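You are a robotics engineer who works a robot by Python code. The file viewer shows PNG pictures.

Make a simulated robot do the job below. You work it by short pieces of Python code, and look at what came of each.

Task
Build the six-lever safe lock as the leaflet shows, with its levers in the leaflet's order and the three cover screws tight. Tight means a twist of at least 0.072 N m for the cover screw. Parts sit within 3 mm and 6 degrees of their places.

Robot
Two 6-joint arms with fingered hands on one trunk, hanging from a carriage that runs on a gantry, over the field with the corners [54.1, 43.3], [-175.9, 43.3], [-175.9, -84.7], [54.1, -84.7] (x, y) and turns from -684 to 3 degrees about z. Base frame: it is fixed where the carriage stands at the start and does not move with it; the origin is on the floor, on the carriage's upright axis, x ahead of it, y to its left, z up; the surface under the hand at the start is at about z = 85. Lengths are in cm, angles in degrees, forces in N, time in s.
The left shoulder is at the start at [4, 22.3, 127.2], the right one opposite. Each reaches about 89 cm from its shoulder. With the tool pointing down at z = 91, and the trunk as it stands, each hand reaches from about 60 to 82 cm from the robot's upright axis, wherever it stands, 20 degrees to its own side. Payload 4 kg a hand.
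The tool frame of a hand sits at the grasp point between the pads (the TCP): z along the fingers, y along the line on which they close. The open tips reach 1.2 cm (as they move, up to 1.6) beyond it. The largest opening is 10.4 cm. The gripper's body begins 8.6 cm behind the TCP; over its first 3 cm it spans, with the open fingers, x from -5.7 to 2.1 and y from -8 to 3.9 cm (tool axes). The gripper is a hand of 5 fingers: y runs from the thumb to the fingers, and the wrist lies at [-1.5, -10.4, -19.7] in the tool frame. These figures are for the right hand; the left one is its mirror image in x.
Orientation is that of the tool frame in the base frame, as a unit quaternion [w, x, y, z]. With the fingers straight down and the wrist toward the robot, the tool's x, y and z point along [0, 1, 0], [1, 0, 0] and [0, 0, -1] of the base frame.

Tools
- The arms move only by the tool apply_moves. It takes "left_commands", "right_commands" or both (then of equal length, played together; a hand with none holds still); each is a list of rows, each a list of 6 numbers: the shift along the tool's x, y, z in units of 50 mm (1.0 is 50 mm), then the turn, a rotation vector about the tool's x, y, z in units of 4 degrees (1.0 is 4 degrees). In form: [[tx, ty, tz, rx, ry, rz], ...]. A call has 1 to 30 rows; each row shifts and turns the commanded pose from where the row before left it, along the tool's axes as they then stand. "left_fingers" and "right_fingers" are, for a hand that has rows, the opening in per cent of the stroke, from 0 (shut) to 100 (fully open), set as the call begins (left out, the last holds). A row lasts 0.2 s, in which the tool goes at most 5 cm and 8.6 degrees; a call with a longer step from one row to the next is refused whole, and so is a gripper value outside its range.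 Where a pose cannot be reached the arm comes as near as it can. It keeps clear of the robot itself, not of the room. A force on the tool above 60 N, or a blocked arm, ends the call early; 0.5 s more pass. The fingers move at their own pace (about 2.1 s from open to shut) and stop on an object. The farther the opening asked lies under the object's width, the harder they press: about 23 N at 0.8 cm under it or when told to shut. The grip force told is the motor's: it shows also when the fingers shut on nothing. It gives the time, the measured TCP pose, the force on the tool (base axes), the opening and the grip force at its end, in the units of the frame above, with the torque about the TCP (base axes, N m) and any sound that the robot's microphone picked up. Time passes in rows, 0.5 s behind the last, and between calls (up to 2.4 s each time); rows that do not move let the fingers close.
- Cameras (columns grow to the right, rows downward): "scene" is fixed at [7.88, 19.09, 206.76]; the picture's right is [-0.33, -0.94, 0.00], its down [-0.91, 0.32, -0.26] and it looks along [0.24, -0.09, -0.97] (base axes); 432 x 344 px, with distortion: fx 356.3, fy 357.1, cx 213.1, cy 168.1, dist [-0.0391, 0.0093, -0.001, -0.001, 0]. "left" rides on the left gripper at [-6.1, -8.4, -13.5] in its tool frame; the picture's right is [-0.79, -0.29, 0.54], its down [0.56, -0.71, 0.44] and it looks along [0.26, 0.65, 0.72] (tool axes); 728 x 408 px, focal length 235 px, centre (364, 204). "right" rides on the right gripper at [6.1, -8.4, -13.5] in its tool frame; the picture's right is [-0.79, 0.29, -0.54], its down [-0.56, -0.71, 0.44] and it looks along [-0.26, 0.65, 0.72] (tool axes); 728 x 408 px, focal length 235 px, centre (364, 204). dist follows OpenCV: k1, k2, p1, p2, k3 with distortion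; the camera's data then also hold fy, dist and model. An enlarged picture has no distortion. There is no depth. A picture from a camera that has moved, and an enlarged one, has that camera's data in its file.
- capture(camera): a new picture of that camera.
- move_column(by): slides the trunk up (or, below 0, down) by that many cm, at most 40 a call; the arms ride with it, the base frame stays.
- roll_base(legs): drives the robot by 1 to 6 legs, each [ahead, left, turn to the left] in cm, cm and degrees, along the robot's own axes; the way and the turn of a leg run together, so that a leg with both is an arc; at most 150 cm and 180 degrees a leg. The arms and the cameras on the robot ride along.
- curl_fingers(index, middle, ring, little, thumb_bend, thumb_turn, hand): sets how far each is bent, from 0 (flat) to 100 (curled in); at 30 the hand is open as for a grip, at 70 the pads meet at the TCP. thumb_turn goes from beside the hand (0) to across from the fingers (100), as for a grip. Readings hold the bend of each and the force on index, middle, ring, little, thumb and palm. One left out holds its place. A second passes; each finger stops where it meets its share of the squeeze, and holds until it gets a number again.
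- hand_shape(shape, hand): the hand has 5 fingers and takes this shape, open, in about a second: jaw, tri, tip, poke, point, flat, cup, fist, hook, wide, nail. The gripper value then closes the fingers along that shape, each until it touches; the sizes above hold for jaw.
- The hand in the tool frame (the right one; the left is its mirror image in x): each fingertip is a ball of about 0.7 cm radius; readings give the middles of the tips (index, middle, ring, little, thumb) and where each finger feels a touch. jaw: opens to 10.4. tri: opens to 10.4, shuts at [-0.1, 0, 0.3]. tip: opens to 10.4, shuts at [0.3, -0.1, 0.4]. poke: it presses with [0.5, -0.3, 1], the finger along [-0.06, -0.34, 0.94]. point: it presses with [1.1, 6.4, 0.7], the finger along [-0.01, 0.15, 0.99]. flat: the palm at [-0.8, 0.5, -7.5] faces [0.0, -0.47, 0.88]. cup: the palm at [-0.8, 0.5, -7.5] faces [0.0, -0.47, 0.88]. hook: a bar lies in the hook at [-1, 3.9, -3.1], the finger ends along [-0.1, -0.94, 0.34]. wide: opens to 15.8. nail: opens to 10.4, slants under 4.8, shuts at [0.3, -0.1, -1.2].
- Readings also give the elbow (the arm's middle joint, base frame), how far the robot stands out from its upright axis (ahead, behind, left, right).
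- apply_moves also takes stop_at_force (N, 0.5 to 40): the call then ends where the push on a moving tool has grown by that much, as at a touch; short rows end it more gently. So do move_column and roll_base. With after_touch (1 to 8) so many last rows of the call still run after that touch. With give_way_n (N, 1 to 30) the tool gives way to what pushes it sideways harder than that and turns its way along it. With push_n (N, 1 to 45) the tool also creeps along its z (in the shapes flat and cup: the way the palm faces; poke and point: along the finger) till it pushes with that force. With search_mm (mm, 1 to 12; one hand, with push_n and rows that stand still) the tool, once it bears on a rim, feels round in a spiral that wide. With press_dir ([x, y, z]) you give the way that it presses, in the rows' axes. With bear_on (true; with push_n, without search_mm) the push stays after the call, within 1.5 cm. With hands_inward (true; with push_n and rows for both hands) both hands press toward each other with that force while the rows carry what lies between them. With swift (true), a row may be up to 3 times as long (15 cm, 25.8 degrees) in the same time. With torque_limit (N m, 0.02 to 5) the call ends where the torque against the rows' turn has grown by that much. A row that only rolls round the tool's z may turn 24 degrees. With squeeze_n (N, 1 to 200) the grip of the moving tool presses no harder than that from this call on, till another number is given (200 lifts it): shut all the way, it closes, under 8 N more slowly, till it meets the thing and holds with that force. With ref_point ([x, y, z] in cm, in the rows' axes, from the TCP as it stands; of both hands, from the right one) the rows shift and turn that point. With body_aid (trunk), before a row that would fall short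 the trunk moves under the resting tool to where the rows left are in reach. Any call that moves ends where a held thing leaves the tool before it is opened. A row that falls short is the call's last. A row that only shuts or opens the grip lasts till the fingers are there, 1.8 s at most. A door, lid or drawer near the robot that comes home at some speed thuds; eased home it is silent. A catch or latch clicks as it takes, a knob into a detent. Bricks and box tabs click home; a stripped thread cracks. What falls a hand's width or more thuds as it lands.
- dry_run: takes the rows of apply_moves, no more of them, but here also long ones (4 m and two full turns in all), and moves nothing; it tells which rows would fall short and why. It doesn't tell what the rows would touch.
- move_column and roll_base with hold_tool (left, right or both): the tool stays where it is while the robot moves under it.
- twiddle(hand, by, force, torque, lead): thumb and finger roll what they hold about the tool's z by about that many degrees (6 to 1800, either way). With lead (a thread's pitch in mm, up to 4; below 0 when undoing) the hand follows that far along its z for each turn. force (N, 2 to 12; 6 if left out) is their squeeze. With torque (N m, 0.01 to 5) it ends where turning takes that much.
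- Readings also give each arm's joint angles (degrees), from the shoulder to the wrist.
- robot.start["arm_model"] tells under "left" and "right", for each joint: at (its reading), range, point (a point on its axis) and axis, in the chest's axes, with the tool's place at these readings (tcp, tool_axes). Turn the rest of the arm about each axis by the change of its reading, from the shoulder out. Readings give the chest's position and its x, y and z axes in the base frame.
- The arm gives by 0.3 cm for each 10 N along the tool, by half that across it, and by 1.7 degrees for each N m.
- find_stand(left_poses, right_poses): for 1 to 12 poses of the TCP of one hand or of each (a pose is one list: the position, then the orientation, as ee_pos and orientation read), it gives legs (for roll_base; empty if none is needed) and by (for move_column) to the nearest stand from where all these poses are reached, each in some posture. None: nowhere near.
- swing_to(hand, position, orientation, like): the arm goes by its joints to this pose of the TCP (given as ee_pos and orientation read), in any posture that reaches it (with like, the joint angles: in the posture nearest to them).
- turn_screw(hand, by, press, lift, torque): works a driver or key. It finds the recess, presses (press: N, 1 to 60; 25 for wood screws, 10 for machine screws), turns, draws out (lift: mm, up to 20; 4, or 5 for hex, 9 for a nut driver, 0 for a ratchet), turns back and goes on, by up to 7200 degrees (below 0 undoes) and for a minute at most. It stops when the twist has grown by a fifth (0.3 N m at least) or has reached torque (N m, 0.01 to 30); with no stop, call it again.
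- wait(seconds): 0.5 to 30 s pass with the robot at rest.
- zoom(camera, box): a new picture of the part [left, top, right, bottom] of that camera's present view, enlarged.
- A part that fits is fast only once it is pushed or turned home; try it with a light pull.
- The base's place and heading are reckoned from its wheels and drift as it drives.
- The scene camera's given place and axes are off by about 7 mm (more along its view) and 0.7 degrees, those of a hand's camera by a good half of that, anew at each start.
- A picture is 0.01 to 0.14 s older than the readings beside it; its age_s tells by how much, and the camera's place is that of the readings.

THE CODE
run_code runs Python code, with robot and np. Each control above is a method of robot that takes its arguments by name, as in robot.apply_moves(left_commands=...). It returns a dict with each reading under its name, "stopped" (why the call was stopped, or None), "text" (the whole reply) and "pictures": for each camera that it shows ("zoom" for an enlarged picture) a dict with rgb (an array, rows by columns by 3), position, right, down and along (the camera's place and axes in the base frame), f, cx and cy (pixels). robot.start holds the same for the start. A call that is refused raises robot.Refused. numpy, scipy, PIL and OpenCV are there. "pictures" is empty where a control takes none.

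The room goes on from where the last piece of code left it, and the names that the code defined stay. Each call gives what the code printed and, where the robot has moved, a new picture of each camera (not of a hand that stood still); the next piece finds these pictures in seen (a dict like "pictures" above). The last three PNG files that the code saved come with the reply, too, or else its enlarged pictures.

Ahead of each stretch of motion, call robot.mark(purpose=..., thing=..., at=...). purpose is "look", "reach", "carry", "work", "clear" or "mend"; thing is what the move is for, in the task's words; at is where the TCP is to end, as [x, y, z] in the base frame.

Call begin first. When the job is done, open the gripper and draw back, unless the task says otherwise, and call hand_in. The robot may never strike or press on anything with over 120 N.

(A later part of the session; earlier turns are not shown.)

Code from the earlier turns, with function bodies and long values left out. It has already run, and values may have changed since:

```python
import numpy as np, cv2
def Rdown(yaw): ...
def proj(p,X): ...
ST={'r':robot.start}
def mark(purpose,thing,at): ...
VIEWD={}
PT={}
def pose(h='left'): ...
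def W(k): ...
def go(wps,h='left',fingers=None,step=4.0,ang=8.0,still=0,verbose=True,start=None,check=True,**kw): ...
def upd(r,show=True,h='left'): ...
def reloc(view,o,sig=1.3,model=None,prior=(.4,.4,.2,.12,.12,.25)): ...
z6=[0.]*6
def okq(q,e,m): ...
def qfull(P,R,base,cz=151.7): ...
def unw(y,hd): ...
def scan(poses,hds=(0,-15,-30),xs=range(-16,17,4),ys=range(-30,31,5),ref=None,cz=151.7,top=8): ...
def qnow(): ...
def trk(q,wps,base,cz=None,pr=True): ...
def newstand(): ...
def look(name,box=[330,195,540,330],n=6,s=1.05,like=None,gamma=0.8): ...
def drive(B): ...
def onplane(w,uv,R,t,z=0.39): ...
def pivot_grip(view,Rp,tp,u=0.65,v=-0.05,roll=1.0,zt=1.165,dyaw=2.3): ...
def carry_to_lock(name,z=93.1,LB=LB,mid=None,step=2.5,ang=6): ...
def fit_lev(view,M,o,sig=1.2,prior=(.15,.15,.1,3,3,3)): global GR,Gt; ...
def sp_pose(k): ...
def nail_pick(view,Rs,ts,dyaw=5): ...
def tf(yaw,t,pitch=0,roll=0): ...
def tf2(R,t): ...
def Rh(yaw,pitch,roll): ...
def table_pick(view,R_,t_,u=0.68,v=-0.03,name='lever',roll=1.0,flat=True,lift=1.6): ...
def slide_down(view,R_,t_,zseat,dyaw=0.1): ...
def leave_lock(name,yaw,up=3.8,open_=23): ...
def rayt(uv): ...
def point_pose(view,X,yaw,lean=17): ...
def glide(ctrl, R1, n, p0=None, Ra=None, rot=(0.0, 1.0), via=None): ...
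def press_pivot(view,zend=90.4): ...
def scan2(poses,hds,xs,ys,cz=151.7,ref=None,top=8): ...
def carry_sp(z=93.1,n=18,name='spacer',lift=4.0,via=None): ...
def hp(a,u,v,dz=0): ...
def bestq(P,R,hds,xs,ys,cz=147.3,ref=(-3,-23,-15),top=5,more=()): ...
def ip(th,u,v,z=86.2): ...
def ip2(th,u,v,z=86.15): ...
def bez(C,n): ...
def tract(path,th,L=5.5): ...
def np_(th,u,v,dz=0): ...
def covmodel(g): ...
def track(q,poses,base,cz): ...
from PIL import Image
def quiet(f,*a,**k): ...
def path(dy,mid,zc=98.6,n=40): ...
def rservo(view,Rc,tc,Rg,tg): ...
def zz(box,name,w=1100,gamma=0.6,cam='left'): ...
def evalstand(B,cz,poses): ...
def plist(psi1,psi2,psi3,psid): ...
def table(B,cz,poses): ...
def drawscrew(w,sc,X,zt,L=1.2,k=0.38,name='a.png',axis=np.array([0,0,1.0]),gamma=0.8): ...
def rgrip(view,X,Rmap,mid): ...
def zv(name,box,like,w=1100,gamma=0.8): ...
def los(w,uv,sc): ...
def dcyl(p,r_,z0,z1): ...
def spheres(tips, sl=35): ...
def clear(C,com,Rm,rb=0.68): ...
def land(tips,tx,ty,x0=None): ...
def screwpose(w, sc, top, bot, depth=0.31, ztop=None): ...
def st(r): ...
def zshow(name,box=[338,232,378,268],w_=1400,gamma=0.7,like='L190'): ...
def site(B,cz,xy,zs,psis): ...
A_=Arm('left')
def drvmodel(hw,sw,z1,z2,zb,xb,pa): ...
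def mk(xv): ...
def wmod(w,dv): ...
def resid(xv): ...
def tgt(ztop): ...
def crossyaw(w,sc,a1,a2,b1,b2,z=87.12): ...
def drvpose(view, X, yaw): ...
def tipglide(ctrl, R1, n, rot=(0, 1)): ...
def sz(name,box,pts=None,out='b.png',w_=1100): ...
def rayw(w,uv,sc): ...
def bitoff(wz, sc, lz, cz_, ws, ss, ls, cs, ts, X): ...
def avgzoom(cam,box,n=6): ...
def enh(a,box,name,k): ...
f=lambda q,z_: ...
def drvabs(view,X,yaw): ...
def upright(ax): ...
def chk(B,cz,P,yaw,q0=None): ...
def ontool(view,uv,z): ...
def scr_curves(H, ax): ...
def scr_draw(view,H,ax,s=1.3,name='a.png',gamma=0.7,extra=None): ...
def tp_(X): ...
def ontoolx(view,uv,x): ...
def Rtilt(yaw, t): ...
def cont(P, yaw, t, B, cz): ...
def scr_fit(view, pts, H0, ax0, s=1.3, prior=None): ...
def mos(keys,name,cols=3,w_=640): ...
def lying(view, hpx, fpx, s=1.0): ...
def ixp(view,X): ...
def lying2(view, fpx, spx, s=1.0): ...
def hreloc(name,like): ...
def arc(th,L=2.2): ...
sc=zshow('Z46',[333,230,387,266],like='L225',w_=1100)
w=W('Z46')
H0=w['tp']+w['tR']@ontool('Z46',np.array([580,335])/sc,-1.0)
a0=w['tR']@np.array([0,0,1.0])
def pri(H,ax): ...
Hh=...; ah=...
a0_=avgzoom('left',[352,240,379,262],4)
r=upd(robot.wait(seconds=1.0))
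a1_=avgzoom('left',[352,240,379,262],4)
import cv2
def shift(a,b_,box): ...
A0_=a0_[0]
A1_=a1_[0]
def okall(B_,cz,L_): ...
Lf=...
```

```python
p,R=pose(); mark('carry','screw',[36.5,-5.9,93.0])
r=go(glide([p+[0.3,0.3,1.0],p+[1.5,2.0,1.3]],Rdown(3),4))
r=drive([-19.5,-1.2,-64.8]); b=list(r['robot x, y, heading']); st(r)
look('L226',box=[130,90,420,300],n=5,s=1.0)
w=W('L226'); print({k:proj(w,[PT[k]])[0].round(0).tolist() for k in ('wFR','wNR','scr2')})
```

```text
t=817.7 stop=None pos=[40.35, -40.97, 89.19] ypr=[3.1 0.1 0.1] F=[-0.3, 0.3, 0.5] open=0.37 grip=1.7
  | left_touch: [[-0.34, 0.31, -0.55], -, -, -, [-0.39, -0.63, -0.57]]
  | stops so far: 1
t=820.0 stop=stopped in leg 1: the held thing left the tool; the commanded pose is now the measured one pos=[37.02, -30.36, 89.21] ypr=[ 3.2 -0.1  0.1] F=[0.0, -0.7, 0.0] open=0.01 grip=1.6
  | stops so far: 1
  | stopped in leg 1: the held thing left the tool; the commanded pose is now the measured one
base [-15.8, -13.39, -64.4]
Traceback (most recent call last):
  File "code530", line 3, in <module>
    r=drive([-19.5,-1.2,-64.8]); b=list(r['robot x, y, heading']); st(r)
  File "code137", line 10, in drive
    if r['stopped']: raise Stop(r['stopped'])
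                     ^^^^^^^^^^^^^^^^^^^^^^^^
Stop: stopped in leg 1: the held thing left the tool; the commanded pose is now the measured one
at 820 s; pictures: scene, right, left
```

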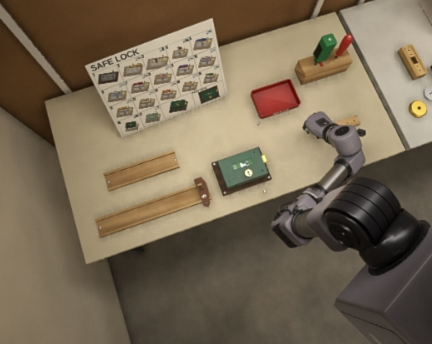

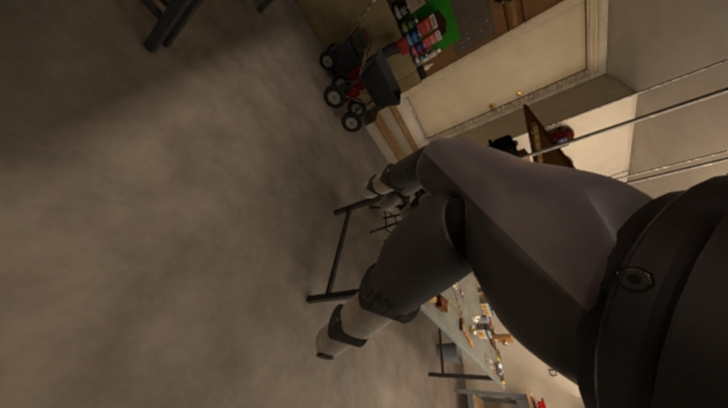

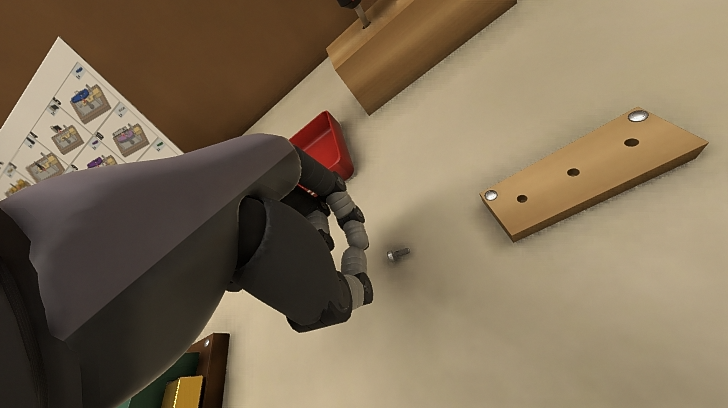

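```python
b=list(ST['r']['robot x, y, heading']); print(b)
look('L226',box=[370,90,728,290],n=5,s=0.9)
w=W('L226'); print({k:(proj(w,[PT[k]])[0]*0.9).round(0).tolist() for k in ('H1','H2','H3','HFRt','HNRt','HNRb','HNLt','HNLb','HFLt')})
```

```text
[-15.8, -13.39, -64.4]
{'H1': [684.0, 493.0], 'H2': [917.0, 373.0], 'H3': [1185.0, 236.0], 'HFRt': [1212.0, 71.0], 'HNRt': [1540.0, 233.0], 'HNRb': [1478.0, 307.0], 'HNLt': [637.0, 661.0], 'HNLb': [646.0, 694.0], 'HFLt': [488.0, 468.0]}
at 820 s; pictures: a.png
```

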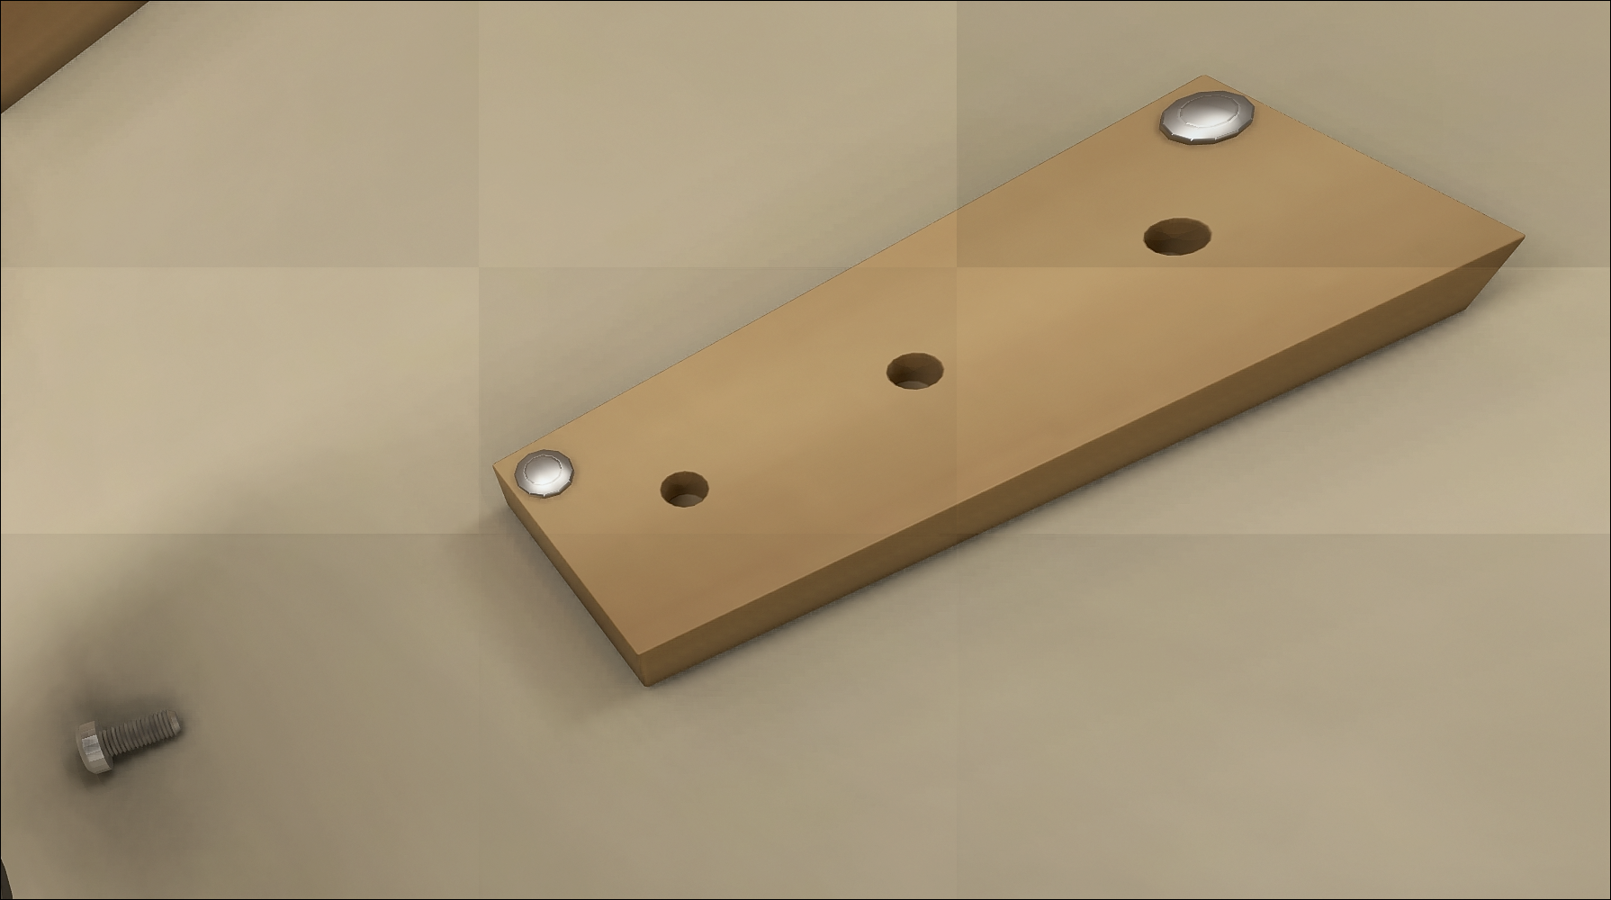

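```python
o={'H1':(684,489),'H2':(915,371),'H3':(1177,236),'HFRt':(1203,74),'HNRt':(1526,236),'HNRb':(1466,309),'HNLt':(638,654),'HNLb':(646,686),'HFLt':(492,465)}
reloc('L226',{k:np.array(v)/0.9 for k,v in o.items()},prior=(0.8,0.8,0.3,0.1,0.1,0.5))
Hc_,Ft_,ax_=lying2('L226',(180,721),(107,744),s=0.9); scr_draw('L226',Hc_-0.255*ax_,ax_,s=0.9)
Lf=[('PF',(36.3,-6,93),10),('push90',(35.3,-36.5,86.3),90),('push90b',(35.3,-43.5,87.5),90),('push70',(33.4,-35.8,86.3),70),('push70b',(33.4,-43,87.5),70),('pick',(36.5,-38.2,85.8),20),('pick60',(36.5,-38.2,85.8),60)]
for B_,cz in ((b,147),(b,151),([-19,-16,-60],147),([-20,-22,-55],147),([-20,-22,-55],150)): okall(B_,cz,Lf)
```

```text
reloc L226 [-0.179  0.09   0.215 -0.027 -0.019  0.168] px [0.6 0.8 1.7 2.6 2.  1.6 0.3 1.1 1.5]
head [ 37.55 -30.95  85.96] foot [ 37.4  -32.32  85.72] az -96.1
[-15.8, -13.39, -64.4] 147 ['PF:m13 J2 35 J4 114', 'push90:m13 J2 1 J4 38', 'push90b:--', 'push70:m15 J2 -1 J4 53', 'push70b:m18 J2 -4 J4 30', 'pick:m21 J2 -1 J4 64', 'pick60:m22 J2 0 J4 44']
[-15.8, -13.39, -64.4] 151 ['PF:m19 J2 28 J4 105', 'push90:--', 'push90b:--', 'push70:m21 J2 -1 J4 39', 'push70b:--', 'pick:m22 J2 0 J4 52', 'pick60:m22 J2 0 J4 25']
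[-19, -16, -60] 147 ['PF:m16 J2 41 J4 110', 'push90:m18 J2 1 J4 29', 'push90b:--', 'push70:m18 J2 -1 J4 49', 'push70b:m18 J2 -4 J4 23', 'pick:m22 J2 0 J4 60', 'pick60:m22 J2 0 J4 38']
[-20, -22, -55] 147 ['PF:m13 J2 48 J4 107', 'push90:m16 J2 1 J4 39', 'push90b:--', 'push70:m19 J2 -1 J4 55', 'push70b:m17 J2 -5 J4 38', 'pick:m23 J2 0 J4 66', 'pick60:m22 J2 0 J4 47']
[-20, -22, -55] 150 ['PF:m19 J2 40 J4 101', 'push90:m21 J2 1 J4 23', 'push90b:--', 'push70:m21 J2 -1 J4 46', 'push70b:m18 J2 -4 J4 23', 'pick:m23 J2 0 J4 57', 'pick60:m22 J2 0 J4 35']
at 820 s; pictures: a.png
```

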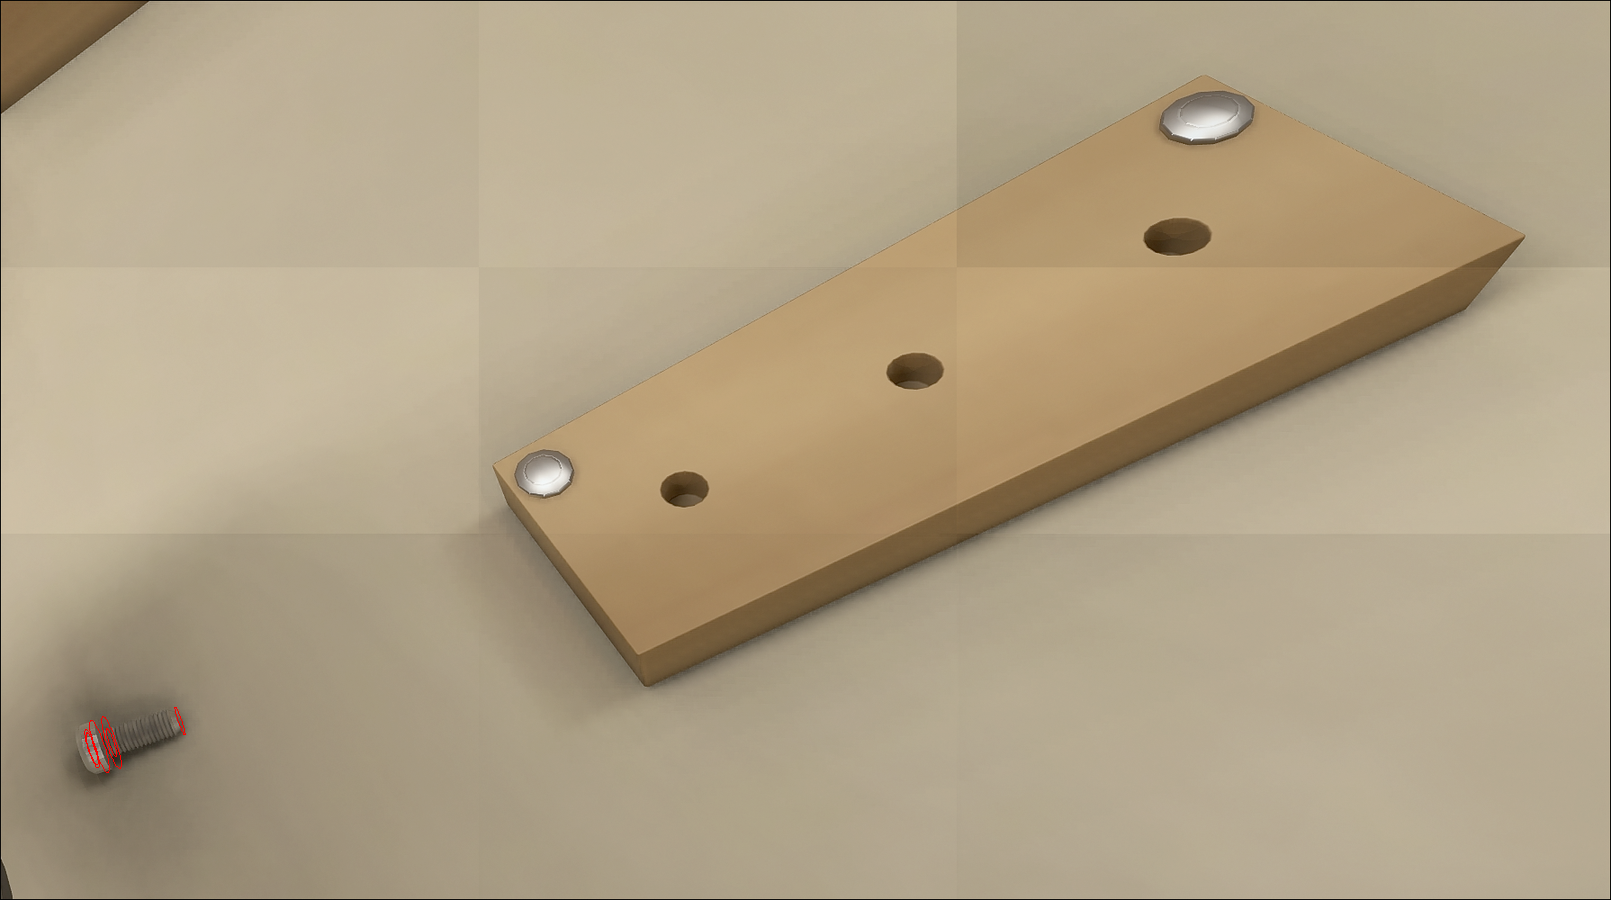

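```python
mark('mend','screw',[34.8,-34.6,86.3])
R0_=Rdown(72); IX=np.array([-1.2,5.75,-0.02])
Pg,Rg=ixp('L226',(37.72,-29.45,85.47+1.7)); p,R=pose(); print(Pg)
wps=glide([p+[0,-1,0.5],Pg+[0,0,2.0],Pg],Rg,12,rot=(0,0.9)); trk(qnow(),wps,b)
r=go(wps,fingers=100,squeeze_n=200,ang=8.5,still=1); st(r)
look('L227',box=[320,165,440,345],n=6,s=1.0,like='L226',gamma=0.7)
w=W('L227'); print({k:(proj(w,[PT[k]])[0]).round(0).tolist() for k in ('H1','H2','HNLt','HFLt')}, proj(w,[Ft_,Hc_]))
```

```text
[ 34.967 -34.63   86.934]
q [  19.    0.   55.  -25. -101.  137.] margin 13 J2min 0 err 0.00 ymax -5 maxstep 7
t=823.1 stop=None pos=[34.89, -34.58, 87.05] ypr=[72.1  0.   0. ] F=[0.1, 0.3, -0.2] open=9.99 grip=0.0
  | stops so far: 1
[[-1.05, 5.83, 0.25], [1.02, -0.32, -4.74]] [-0.03, -5.94, 0.2] [0.1, 0.1, 0.0, 0.0, 0.0, 0.0] None [31.0, 93.0, 95.0, 96.0, 30.0, 98.0]
{'H1': [780.0, 863.0], 'H2': [1100.0, 1203.0], 'HNLt': [512.0, 846.0], 'HFLt': [765.0, 570.0]} [[374.609 313.227]
 [316.758 244.342]]
at 823 s; pictures: scene, left, a.png
```

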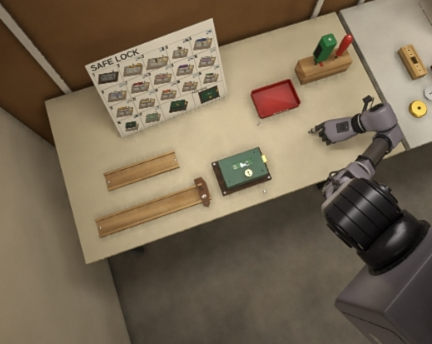

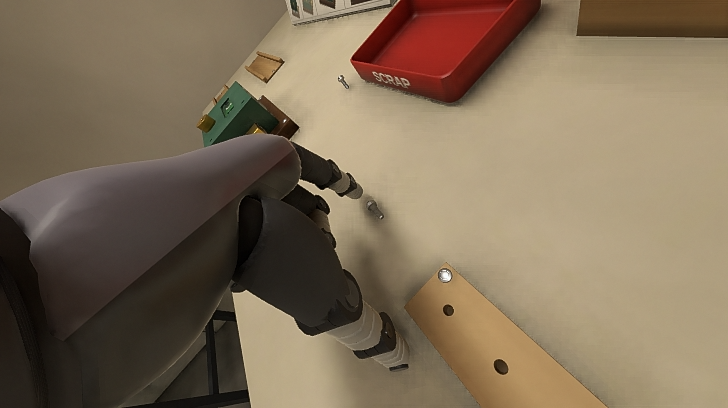

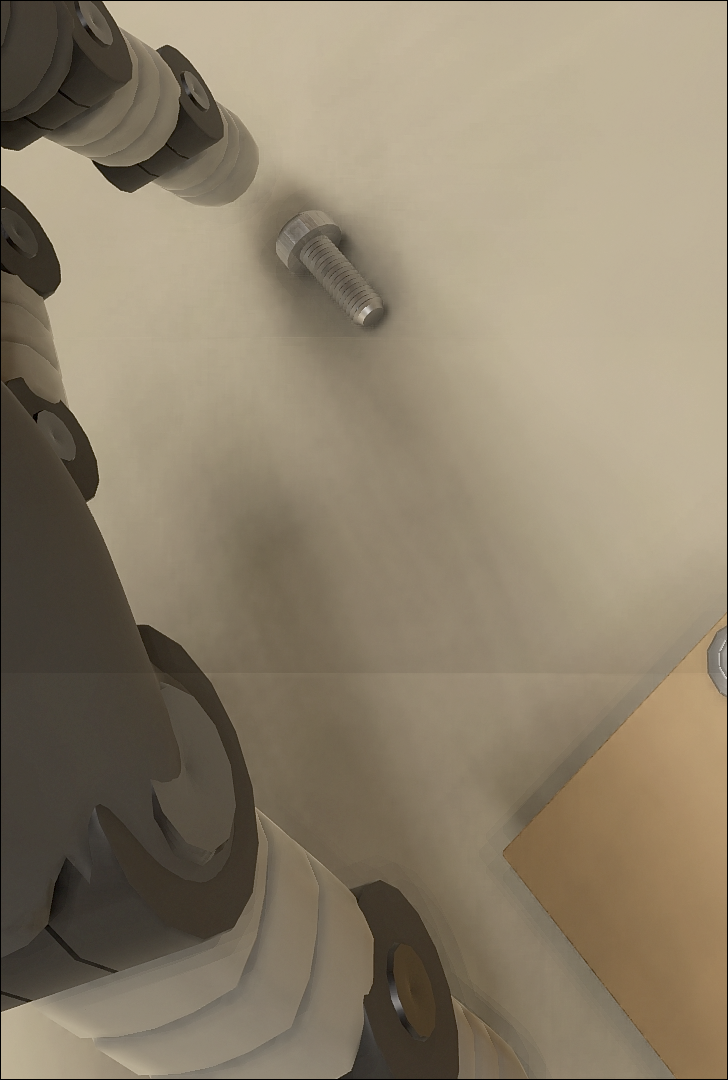

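```python
HB=[335,170,525,385]
def hl(name,like,box=HB): 
    look(name,box=box,n=5,s=1.0,like=like,gamma=0.7); w=W(name); print({k:(proj(w,[PT[k]])[0]).round(0).tolist() for k in ('H1','H2','H3','HNLt','HFLt')})
hl('L228','L226')
```

```text
{'H1': [575.0, 694.0], 'H2': [841.0, 977.0], 'H3': [1246.0, 1408.0], 'HNLt': [351.0, 680.0], 'HFLt': [563.0, 450.0]}
at 823 s; pictures: a.png
```

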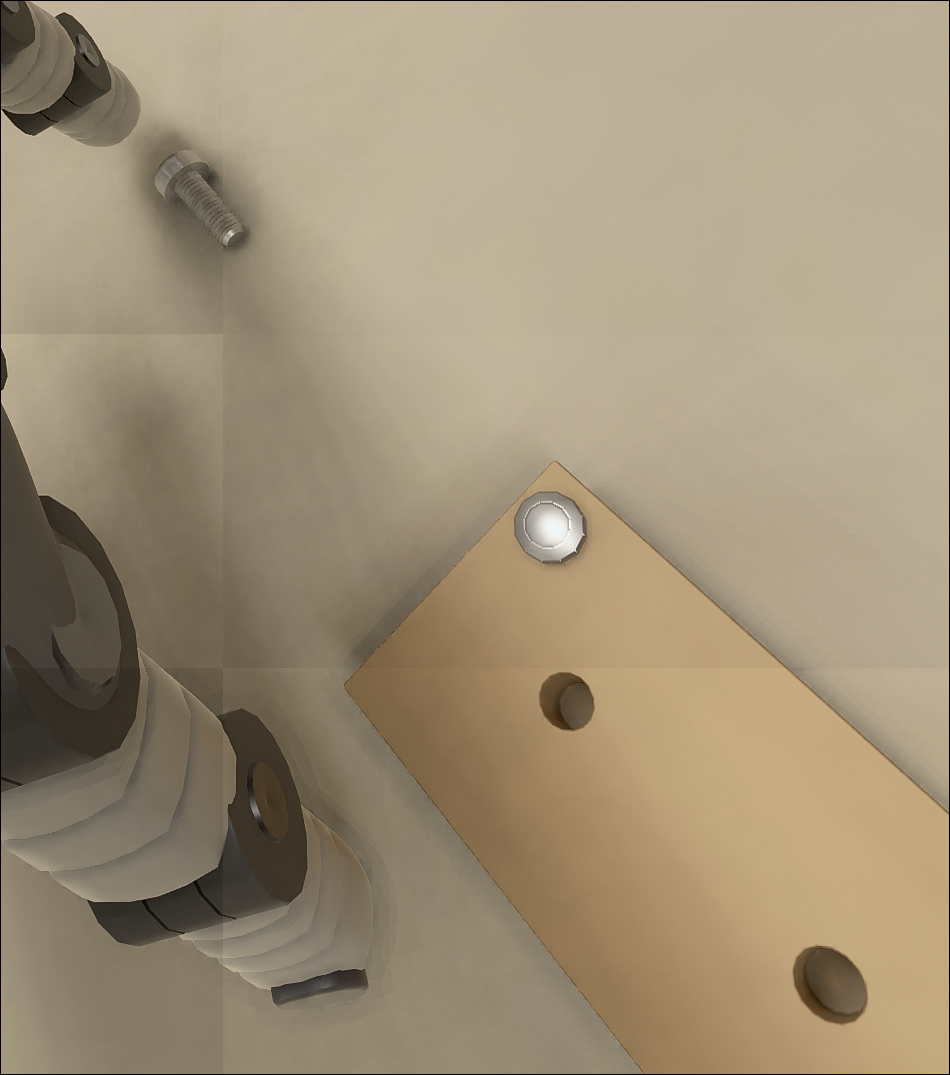

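```python
reloc('L228',{'H1':(567,701),'H2':(831,984),'HNLt':(343,687),'HFLt':(555,460)},prior=(0.3,0.3,0.2,0.05,0.05,0.2))
VIEWD['L227']=VIEWD['L228'].copy(); w=W('L227'); IXw=w['tp']+w['tR']@IX; print(IXw)
Hc_,Ft_,ax_=lying2('L227',(374,317),(317,249))
d_=ax_*[1,1,0]; d_/=np.linalg.norm(d_); zf=85.47+0.86
N0_=Ft_-d_*2.42; N0_[2]=zf; print(N0_, N0_+d_*6.4)
pts=[N0_-0.45*d_+[0,0,0.4],N0_-0.35*d_+[0,0,0.05]]+[N0_+s*d_ for s in (0,0.45,0.95,1.5,2.05,2.6,3.0)]
r=go([(*ixp('L227',X),5.0) for X in pts],still=1); st(r)
hl('L229','L228',[335,170,500,330])
```

```text
reloc L228 [-0.038  0.076  0.257 -0.002 -0.006  0.011] px [1.  0.5 1.5 2. ]
[ 37.648 -29.334  87.111]
head [ 37.65 -30.97  85.96] foot [ 37.51 -32.34  85.72] az -96.2
[ 37.767 -29.934  86.33 ] [ 37.074 -36.296  86.33 ]
t=825.4 stop=None pos=[34.64, -38.41, 86.06] ypr=[71.9  0.   0. ] F=[1.0, -0.2, -0.3] open=9.99 grip=0.1
  | stops so far: 1
[[-1.05, 5.83, 0.25], [1.02, -0.32, -4.74]] [-0.03, -5.94, 0.2] [0.0, 0.1, 0.0, 0.1, 0.0, 0.1] None [31.0, 93.0, 95.0, 96.0, 30.0, 98.0]
{'H1': [323.0, 443.0], 'H2': [500.0, 633.0], 'H3': [750.0, 903.0], 'HNLt': [151.0, 452.0], 'HFLt': [330.0, 252.0]}
at 825 s; pictures: scene, left, a.png
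```

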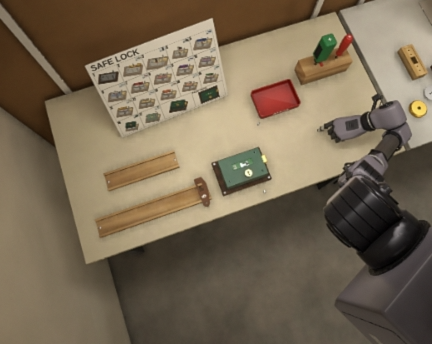

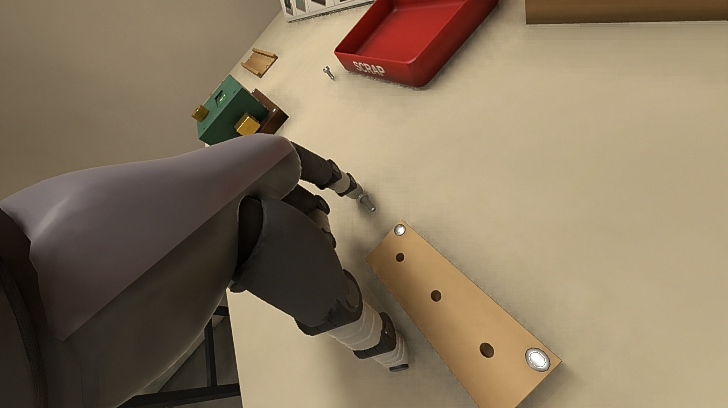

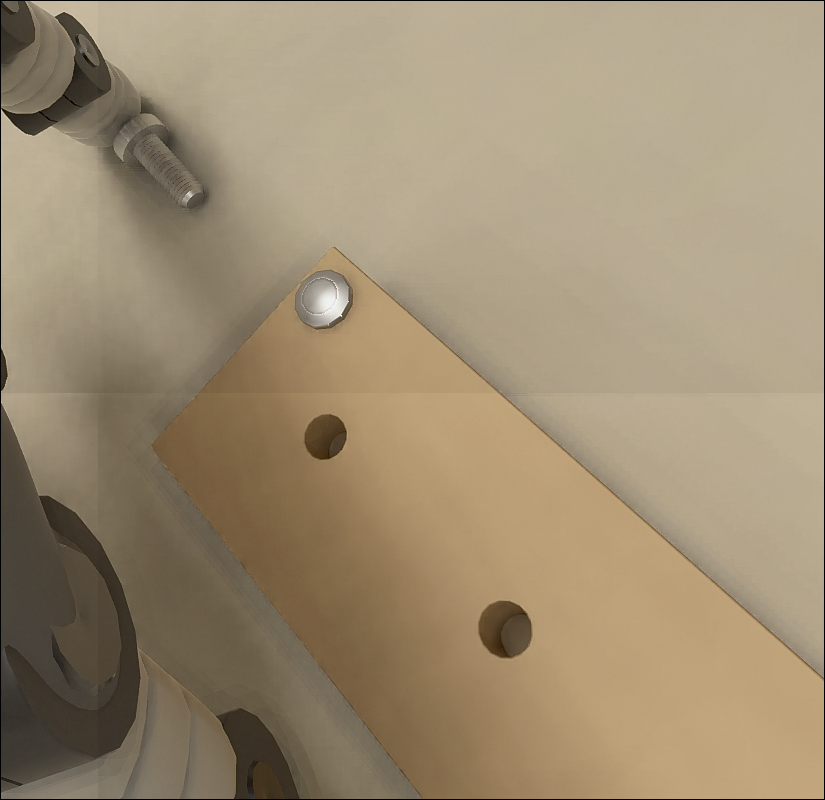

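```python
reloc('L229',{'H1':(326,437),'H2':(505,629),'HNLt':(152,446),'HFLt':(334,246)},prior=(0.3,0.3,0.2,0.05,0.05,0.2))
w=W('L229'); IXw=w['tp']+w['tR']@IX; print(IXw)
Hc_,Ft_,ax_=lying2('L229',(195,200),(146,144)); d_=ax_*[1,1,0]; d_/=np.linalg.norm(d_); print(IXw-(Ft_-d_*2.42), 'meets wall at',Ft_+d_*(-38.78-Ft_[1])/d_[1])
```

```text
reloc L229 [-0.131  0.112  0.144 -0.    -0.004  0.11 ] px [0.5 0.3 0.9 1. ]
[ 37.478 -33.006  86.356]
head [ 37.49 -34.1   85.96] foot [ 37.37 -35.47  85.72] az -94.9
[-0.098  0.052  0.64 ] meets wall at [ 37.087 -38.78   85.716]
at 825 s; pictures: none, as the robot has not moved
```

```python
d_=np.array([np.cos(np.radians(-95.5)),np.sin(np.radians(-95.5)),0]); N0_=np.array([IXw[0]+0.04,IXw[1],85.47+0.85])
r=go([(*ixp('L229',N0_+s*d_),5.0) for s in (0.35,0.85,1.4,1.95,2.45,2.85)]); 
p0_,_=pose(); print(p0_)
p,R=pose()
r=go([(p+s*d_,R,5.0) for s in (0.2,0.35,0.48,0.6,0.7,0.8,0.9,1.0,1.1)],stop_at_force=2.0); st(r)
hl('L230','L229',[335,160,460,290])
```

```text
t=827.0 stop=None pos=[34.35, -41.12, 86.14] ypr=[71.9  0.   0. ] F=[0.5, -0.1, 1.0] open=9.99 grip=0.1
  | stops so far: 1
[ 34.326 -41.055  86.152]
t=829.4 stop=stopped in row 9 (left hand): the force on the tool changed by as much as was asked; the commanded pose now lies on the row's line, as far along as the tool got pos=[34.35, -41.91, 86.16] ypr=[72.2 -0.1 -0.1] F=[-0.6, 1.4, 1.3] open=10.08 grip=0.0
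  | left_touch: [[-1.43, 5.31, 0.22], -, -, -, -]
  | stops so far: 1
  | stopped in row 9 (left hand): the force on the tool changed by as much as was asked; the commanded pose now lies on the row's line, as far along as the tool got
[[-1.05, 5.83, 0.25], [1.02, -0.32, -4.74]] [-0.03, -5.94, 0.2] [2.1, 0.0, 0.0, 0.0, 0.0, 0.0] [[-1.43, 5.31, 0.22], None, None, None, None] [30.0, 93.0, 95.0, 96.0, 30.0, 98.0]
{'H1': [183.0, 291.0], 'H2': [312.0, 423.0], 'H3': [484.0, 599.0], 'HNLt': [44.0, 314.0], 'HFLt': [199.0, 138.0]}
at 829 s; pictures: scene, left, a.png
```

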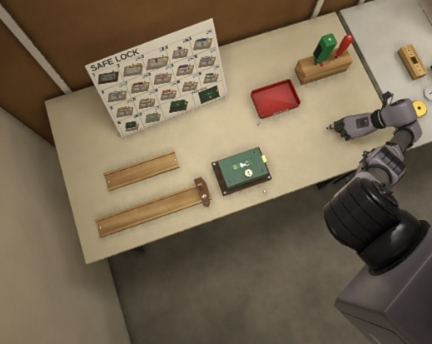

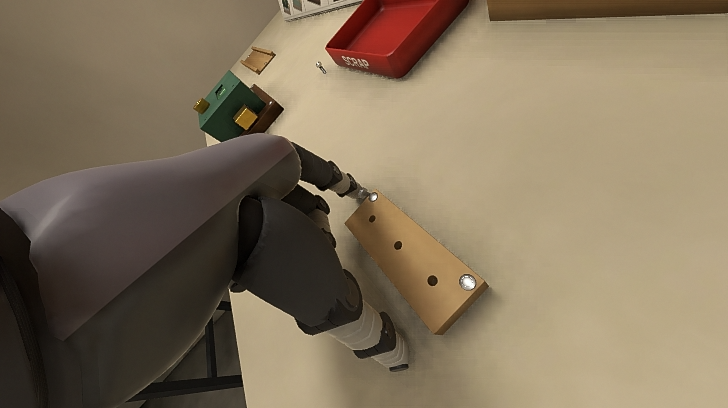

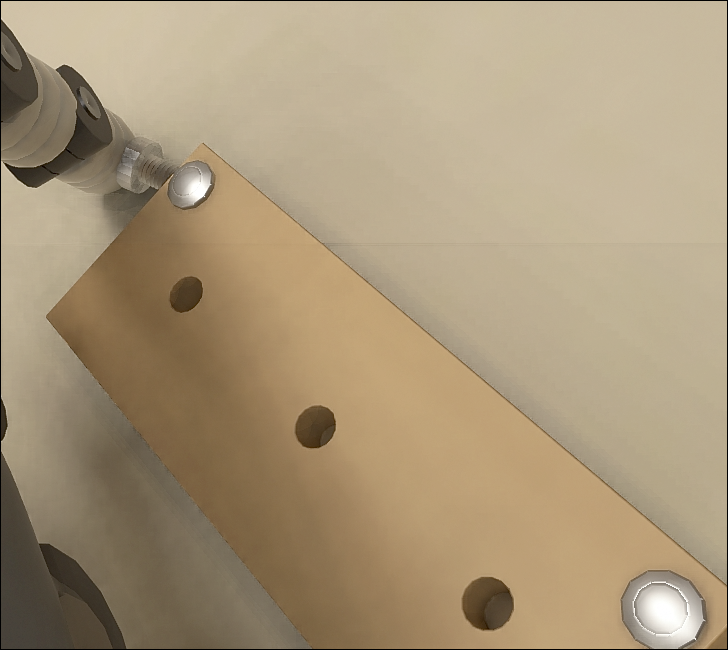

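```python
reloc('L230',{'H1':(186,294),'H2':(315,427),'H3':(488,603),'HNLt':(46,317),'HFLt':(204,142)},prior=(0.3,0.3,0.2,0.05,0.05,0.2))
sc=zshow('Z47',[340,178,394,208],like='L230',w_=1100); w=W('Z47'); IXw=w['tp']+w['tR']@IX; print(IXw)
```

```text
reloc L230 [-0.124  0.154  0.197  0.004 -0.006  0.068] px [0.7 0.8 0.4 0.9 1.9]
[ 37.04  -36.623  86.304]
at 829 s; pictures: a.png
```

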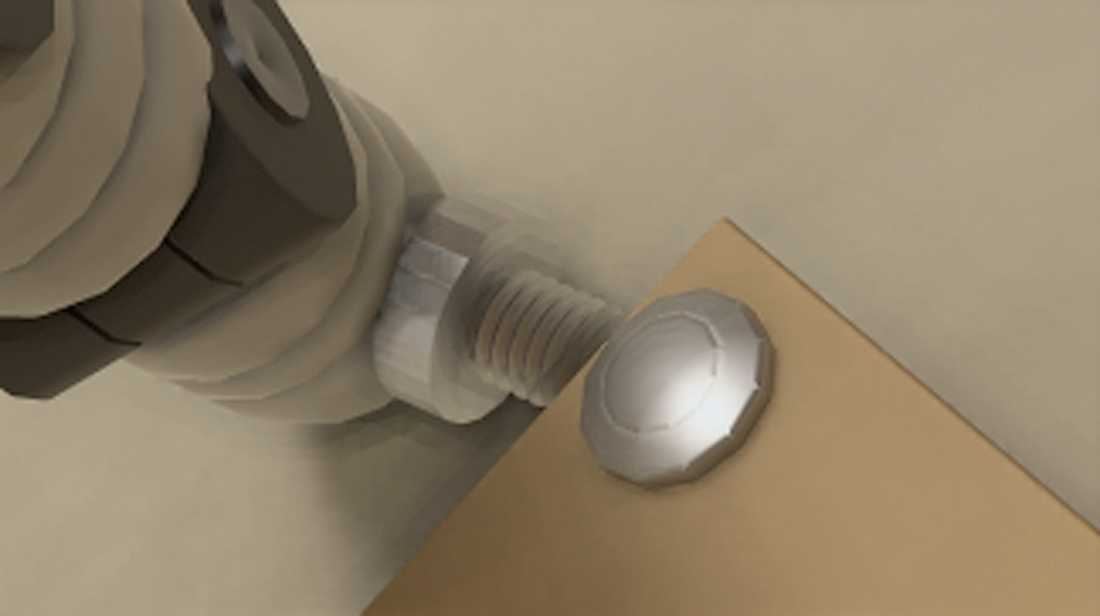

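```python
a0=np.array([0.33,-0.92,-0.2]); a0/=np.linalg.norm(a0); H0=IXw+0.6*a0
def pri(H,ax):
    F=H+1.75*ax; return [(F[2]-85.47-0.245)*80]
def scr_curves(H,ax):
    u=np.cross(ax,[0.3,0.5,0.81]); u/=np.linalg.norm(u); v=np.cross(ax,u); a=np.linspace(0,2*np.pi,49)
    return [H+ax*d+r_*(np.outer(np.cos(a),u)+np.outer(np.sin(a),v)) for d,r_ in ((0,0.28),(0,0.34),(0.12,0.46),(0.36,0.46),(0.36,0.25),(1.68,0.25),(1.75,0.18))]
Hh,ah=scr_fit('Z47',{3:[(470,258),(440,315),(431,370),(445,415),(470,422),(505,400),(500,228),(540,225),(560,260)],2:[(445,195),(408,240),(376,325),(378,375)],'sh':[(535,272),(622,312),(490,380),(540,406)]},H0,a0,s=sc,prior=pri)
scr_draw('Z47',Hh,ah,s=sc); print(Hh,ah,Hh+1.72*ah,'az',np.degrees(np.arctan2(ah[1],ah[0])),'inc',np.degrees(np.arcsin(-ah[2])))
```

```text
rms 3.2 in tool [-1.59  5.3   0.06] [-0.55 -0.79  0.29]
[ 37.275 -37.168  86.219] [ 0.278 -0.916 -0.29 ] [ 37.754 -38.743  85.721] az -73.08562574218791 inc 16.852004309440623
at 829 s; pictures: a.png
```

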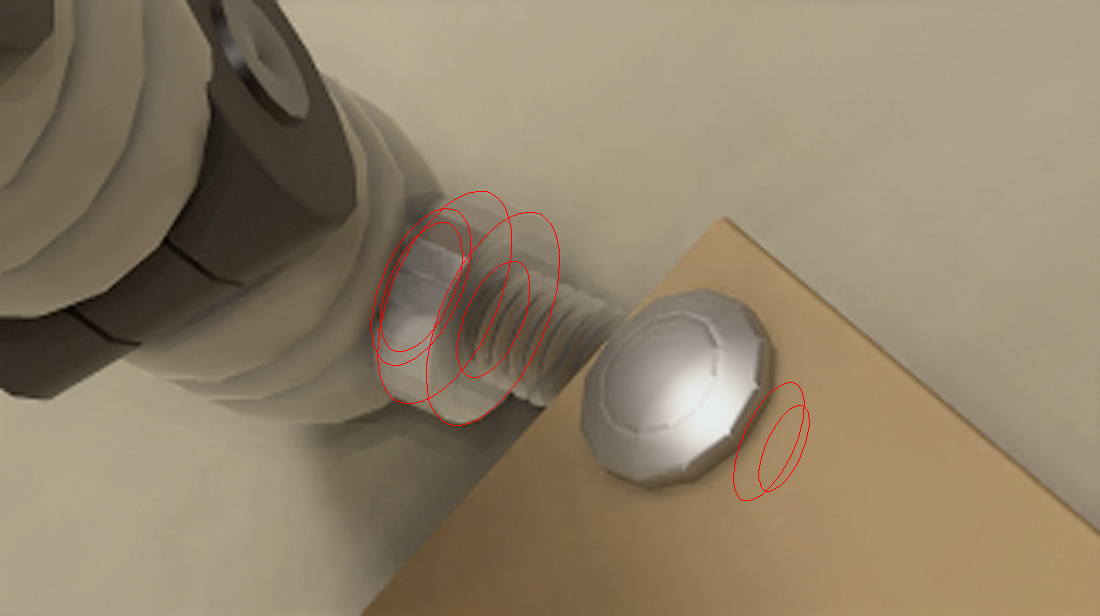

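```python
r=upd(robot.apply_moves(left_commands=[z6],squeeze_n=2),False)
r=upd(robot.curl_fingers(index=37,hand='left')); st(r)
def arc2(th,L=2.22):
    t=np.radians(th); az=np.radians(np.interp(th,[17,45,90],[18.5,9,6])); h=L*np.cos(t)
    return np.array([-h*np.sin(az),0.25*np.sin(t)+h*np.cos(az),0.25*np.cos(t)+L*np.sin(t)])
p,R=pose(); PARC=p-arc2(17)
r=go([(PARC+arc2(t)+[0,-0.04,0],R,5.0) for t in (19,22,26,30,35,40,45)]); st(r)
sc=zshow('Z48',[336,178,390,208],like='L230',w_=1100)
```

```text
t=831.1 stop=None pos=[34.38, -41.83, 86.1] ypr=[72.2 -0.2 -0.1] F=[-0.46, 1.77, 0.55] open=10.2 grip=1.1
  | left_touch: [[-1.33, 5.2, 0.08], -, -, -, -]
  | stops so far: 1
[[-1.08, 5.67, 0.24], [1.02, -0.32, -4.74]] [-0.03, -5.94, 0.2] [3.1, 0.0, 0.0, 0.0, 0.1, 0.1] [[-1.33, 5.2, 0.08], None, None, None, None] [30.0, 93.0, 95.0, 96.0, 30.0, 98.0]
t=832.8 stop=None pos=[34.6, -42.56, 86.92] ypr=[71.9  0.1 -0. ] F=[-0.3, -1.1, 0.1] open=9.83 grip=0.1
  | stops so far: 1
[[-1.03, 5.27, 0.5], [1.02, -0.32, -4.74]] [-0.03, -5.94, 0.2] [0.0, 0.0, 0.1, 0.0, 0.0, 0.1] None [33.0, 93.0, 95.0, 96.0, 30.0, 98.0]
at 833 s; pictures: scene, left, a.png
```

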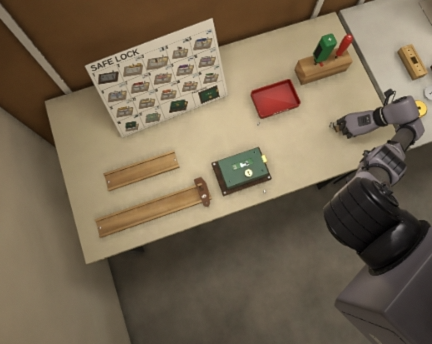

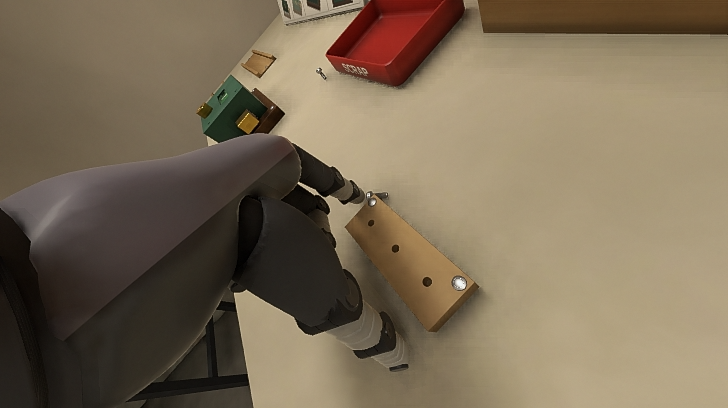

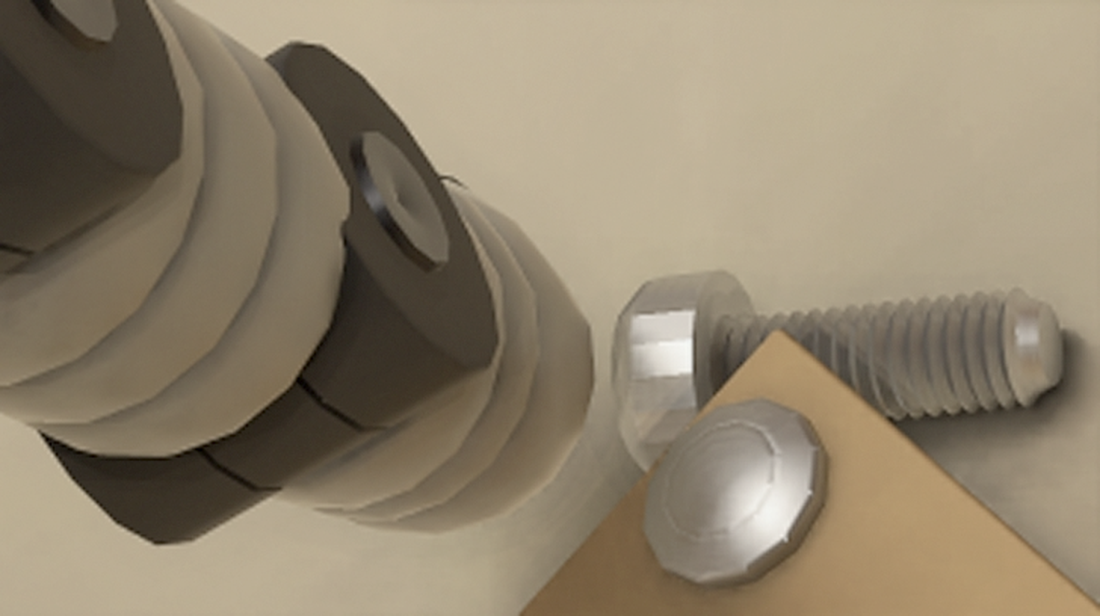

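```python
p=robot.capture(camera='scene')['pictures']['scene']
Image.fromarray(p['rgb']).resize((1296,1032),Image.LANCZOS).save('b.png')
p=robot.capture(camera='left')['pictures']['left']
Image.fromarray(p['rgb']).resize((1456,816),Image.LANCZOS).save('a.png')
```

```text
at 833 s; pictures: b.png, a.png
```

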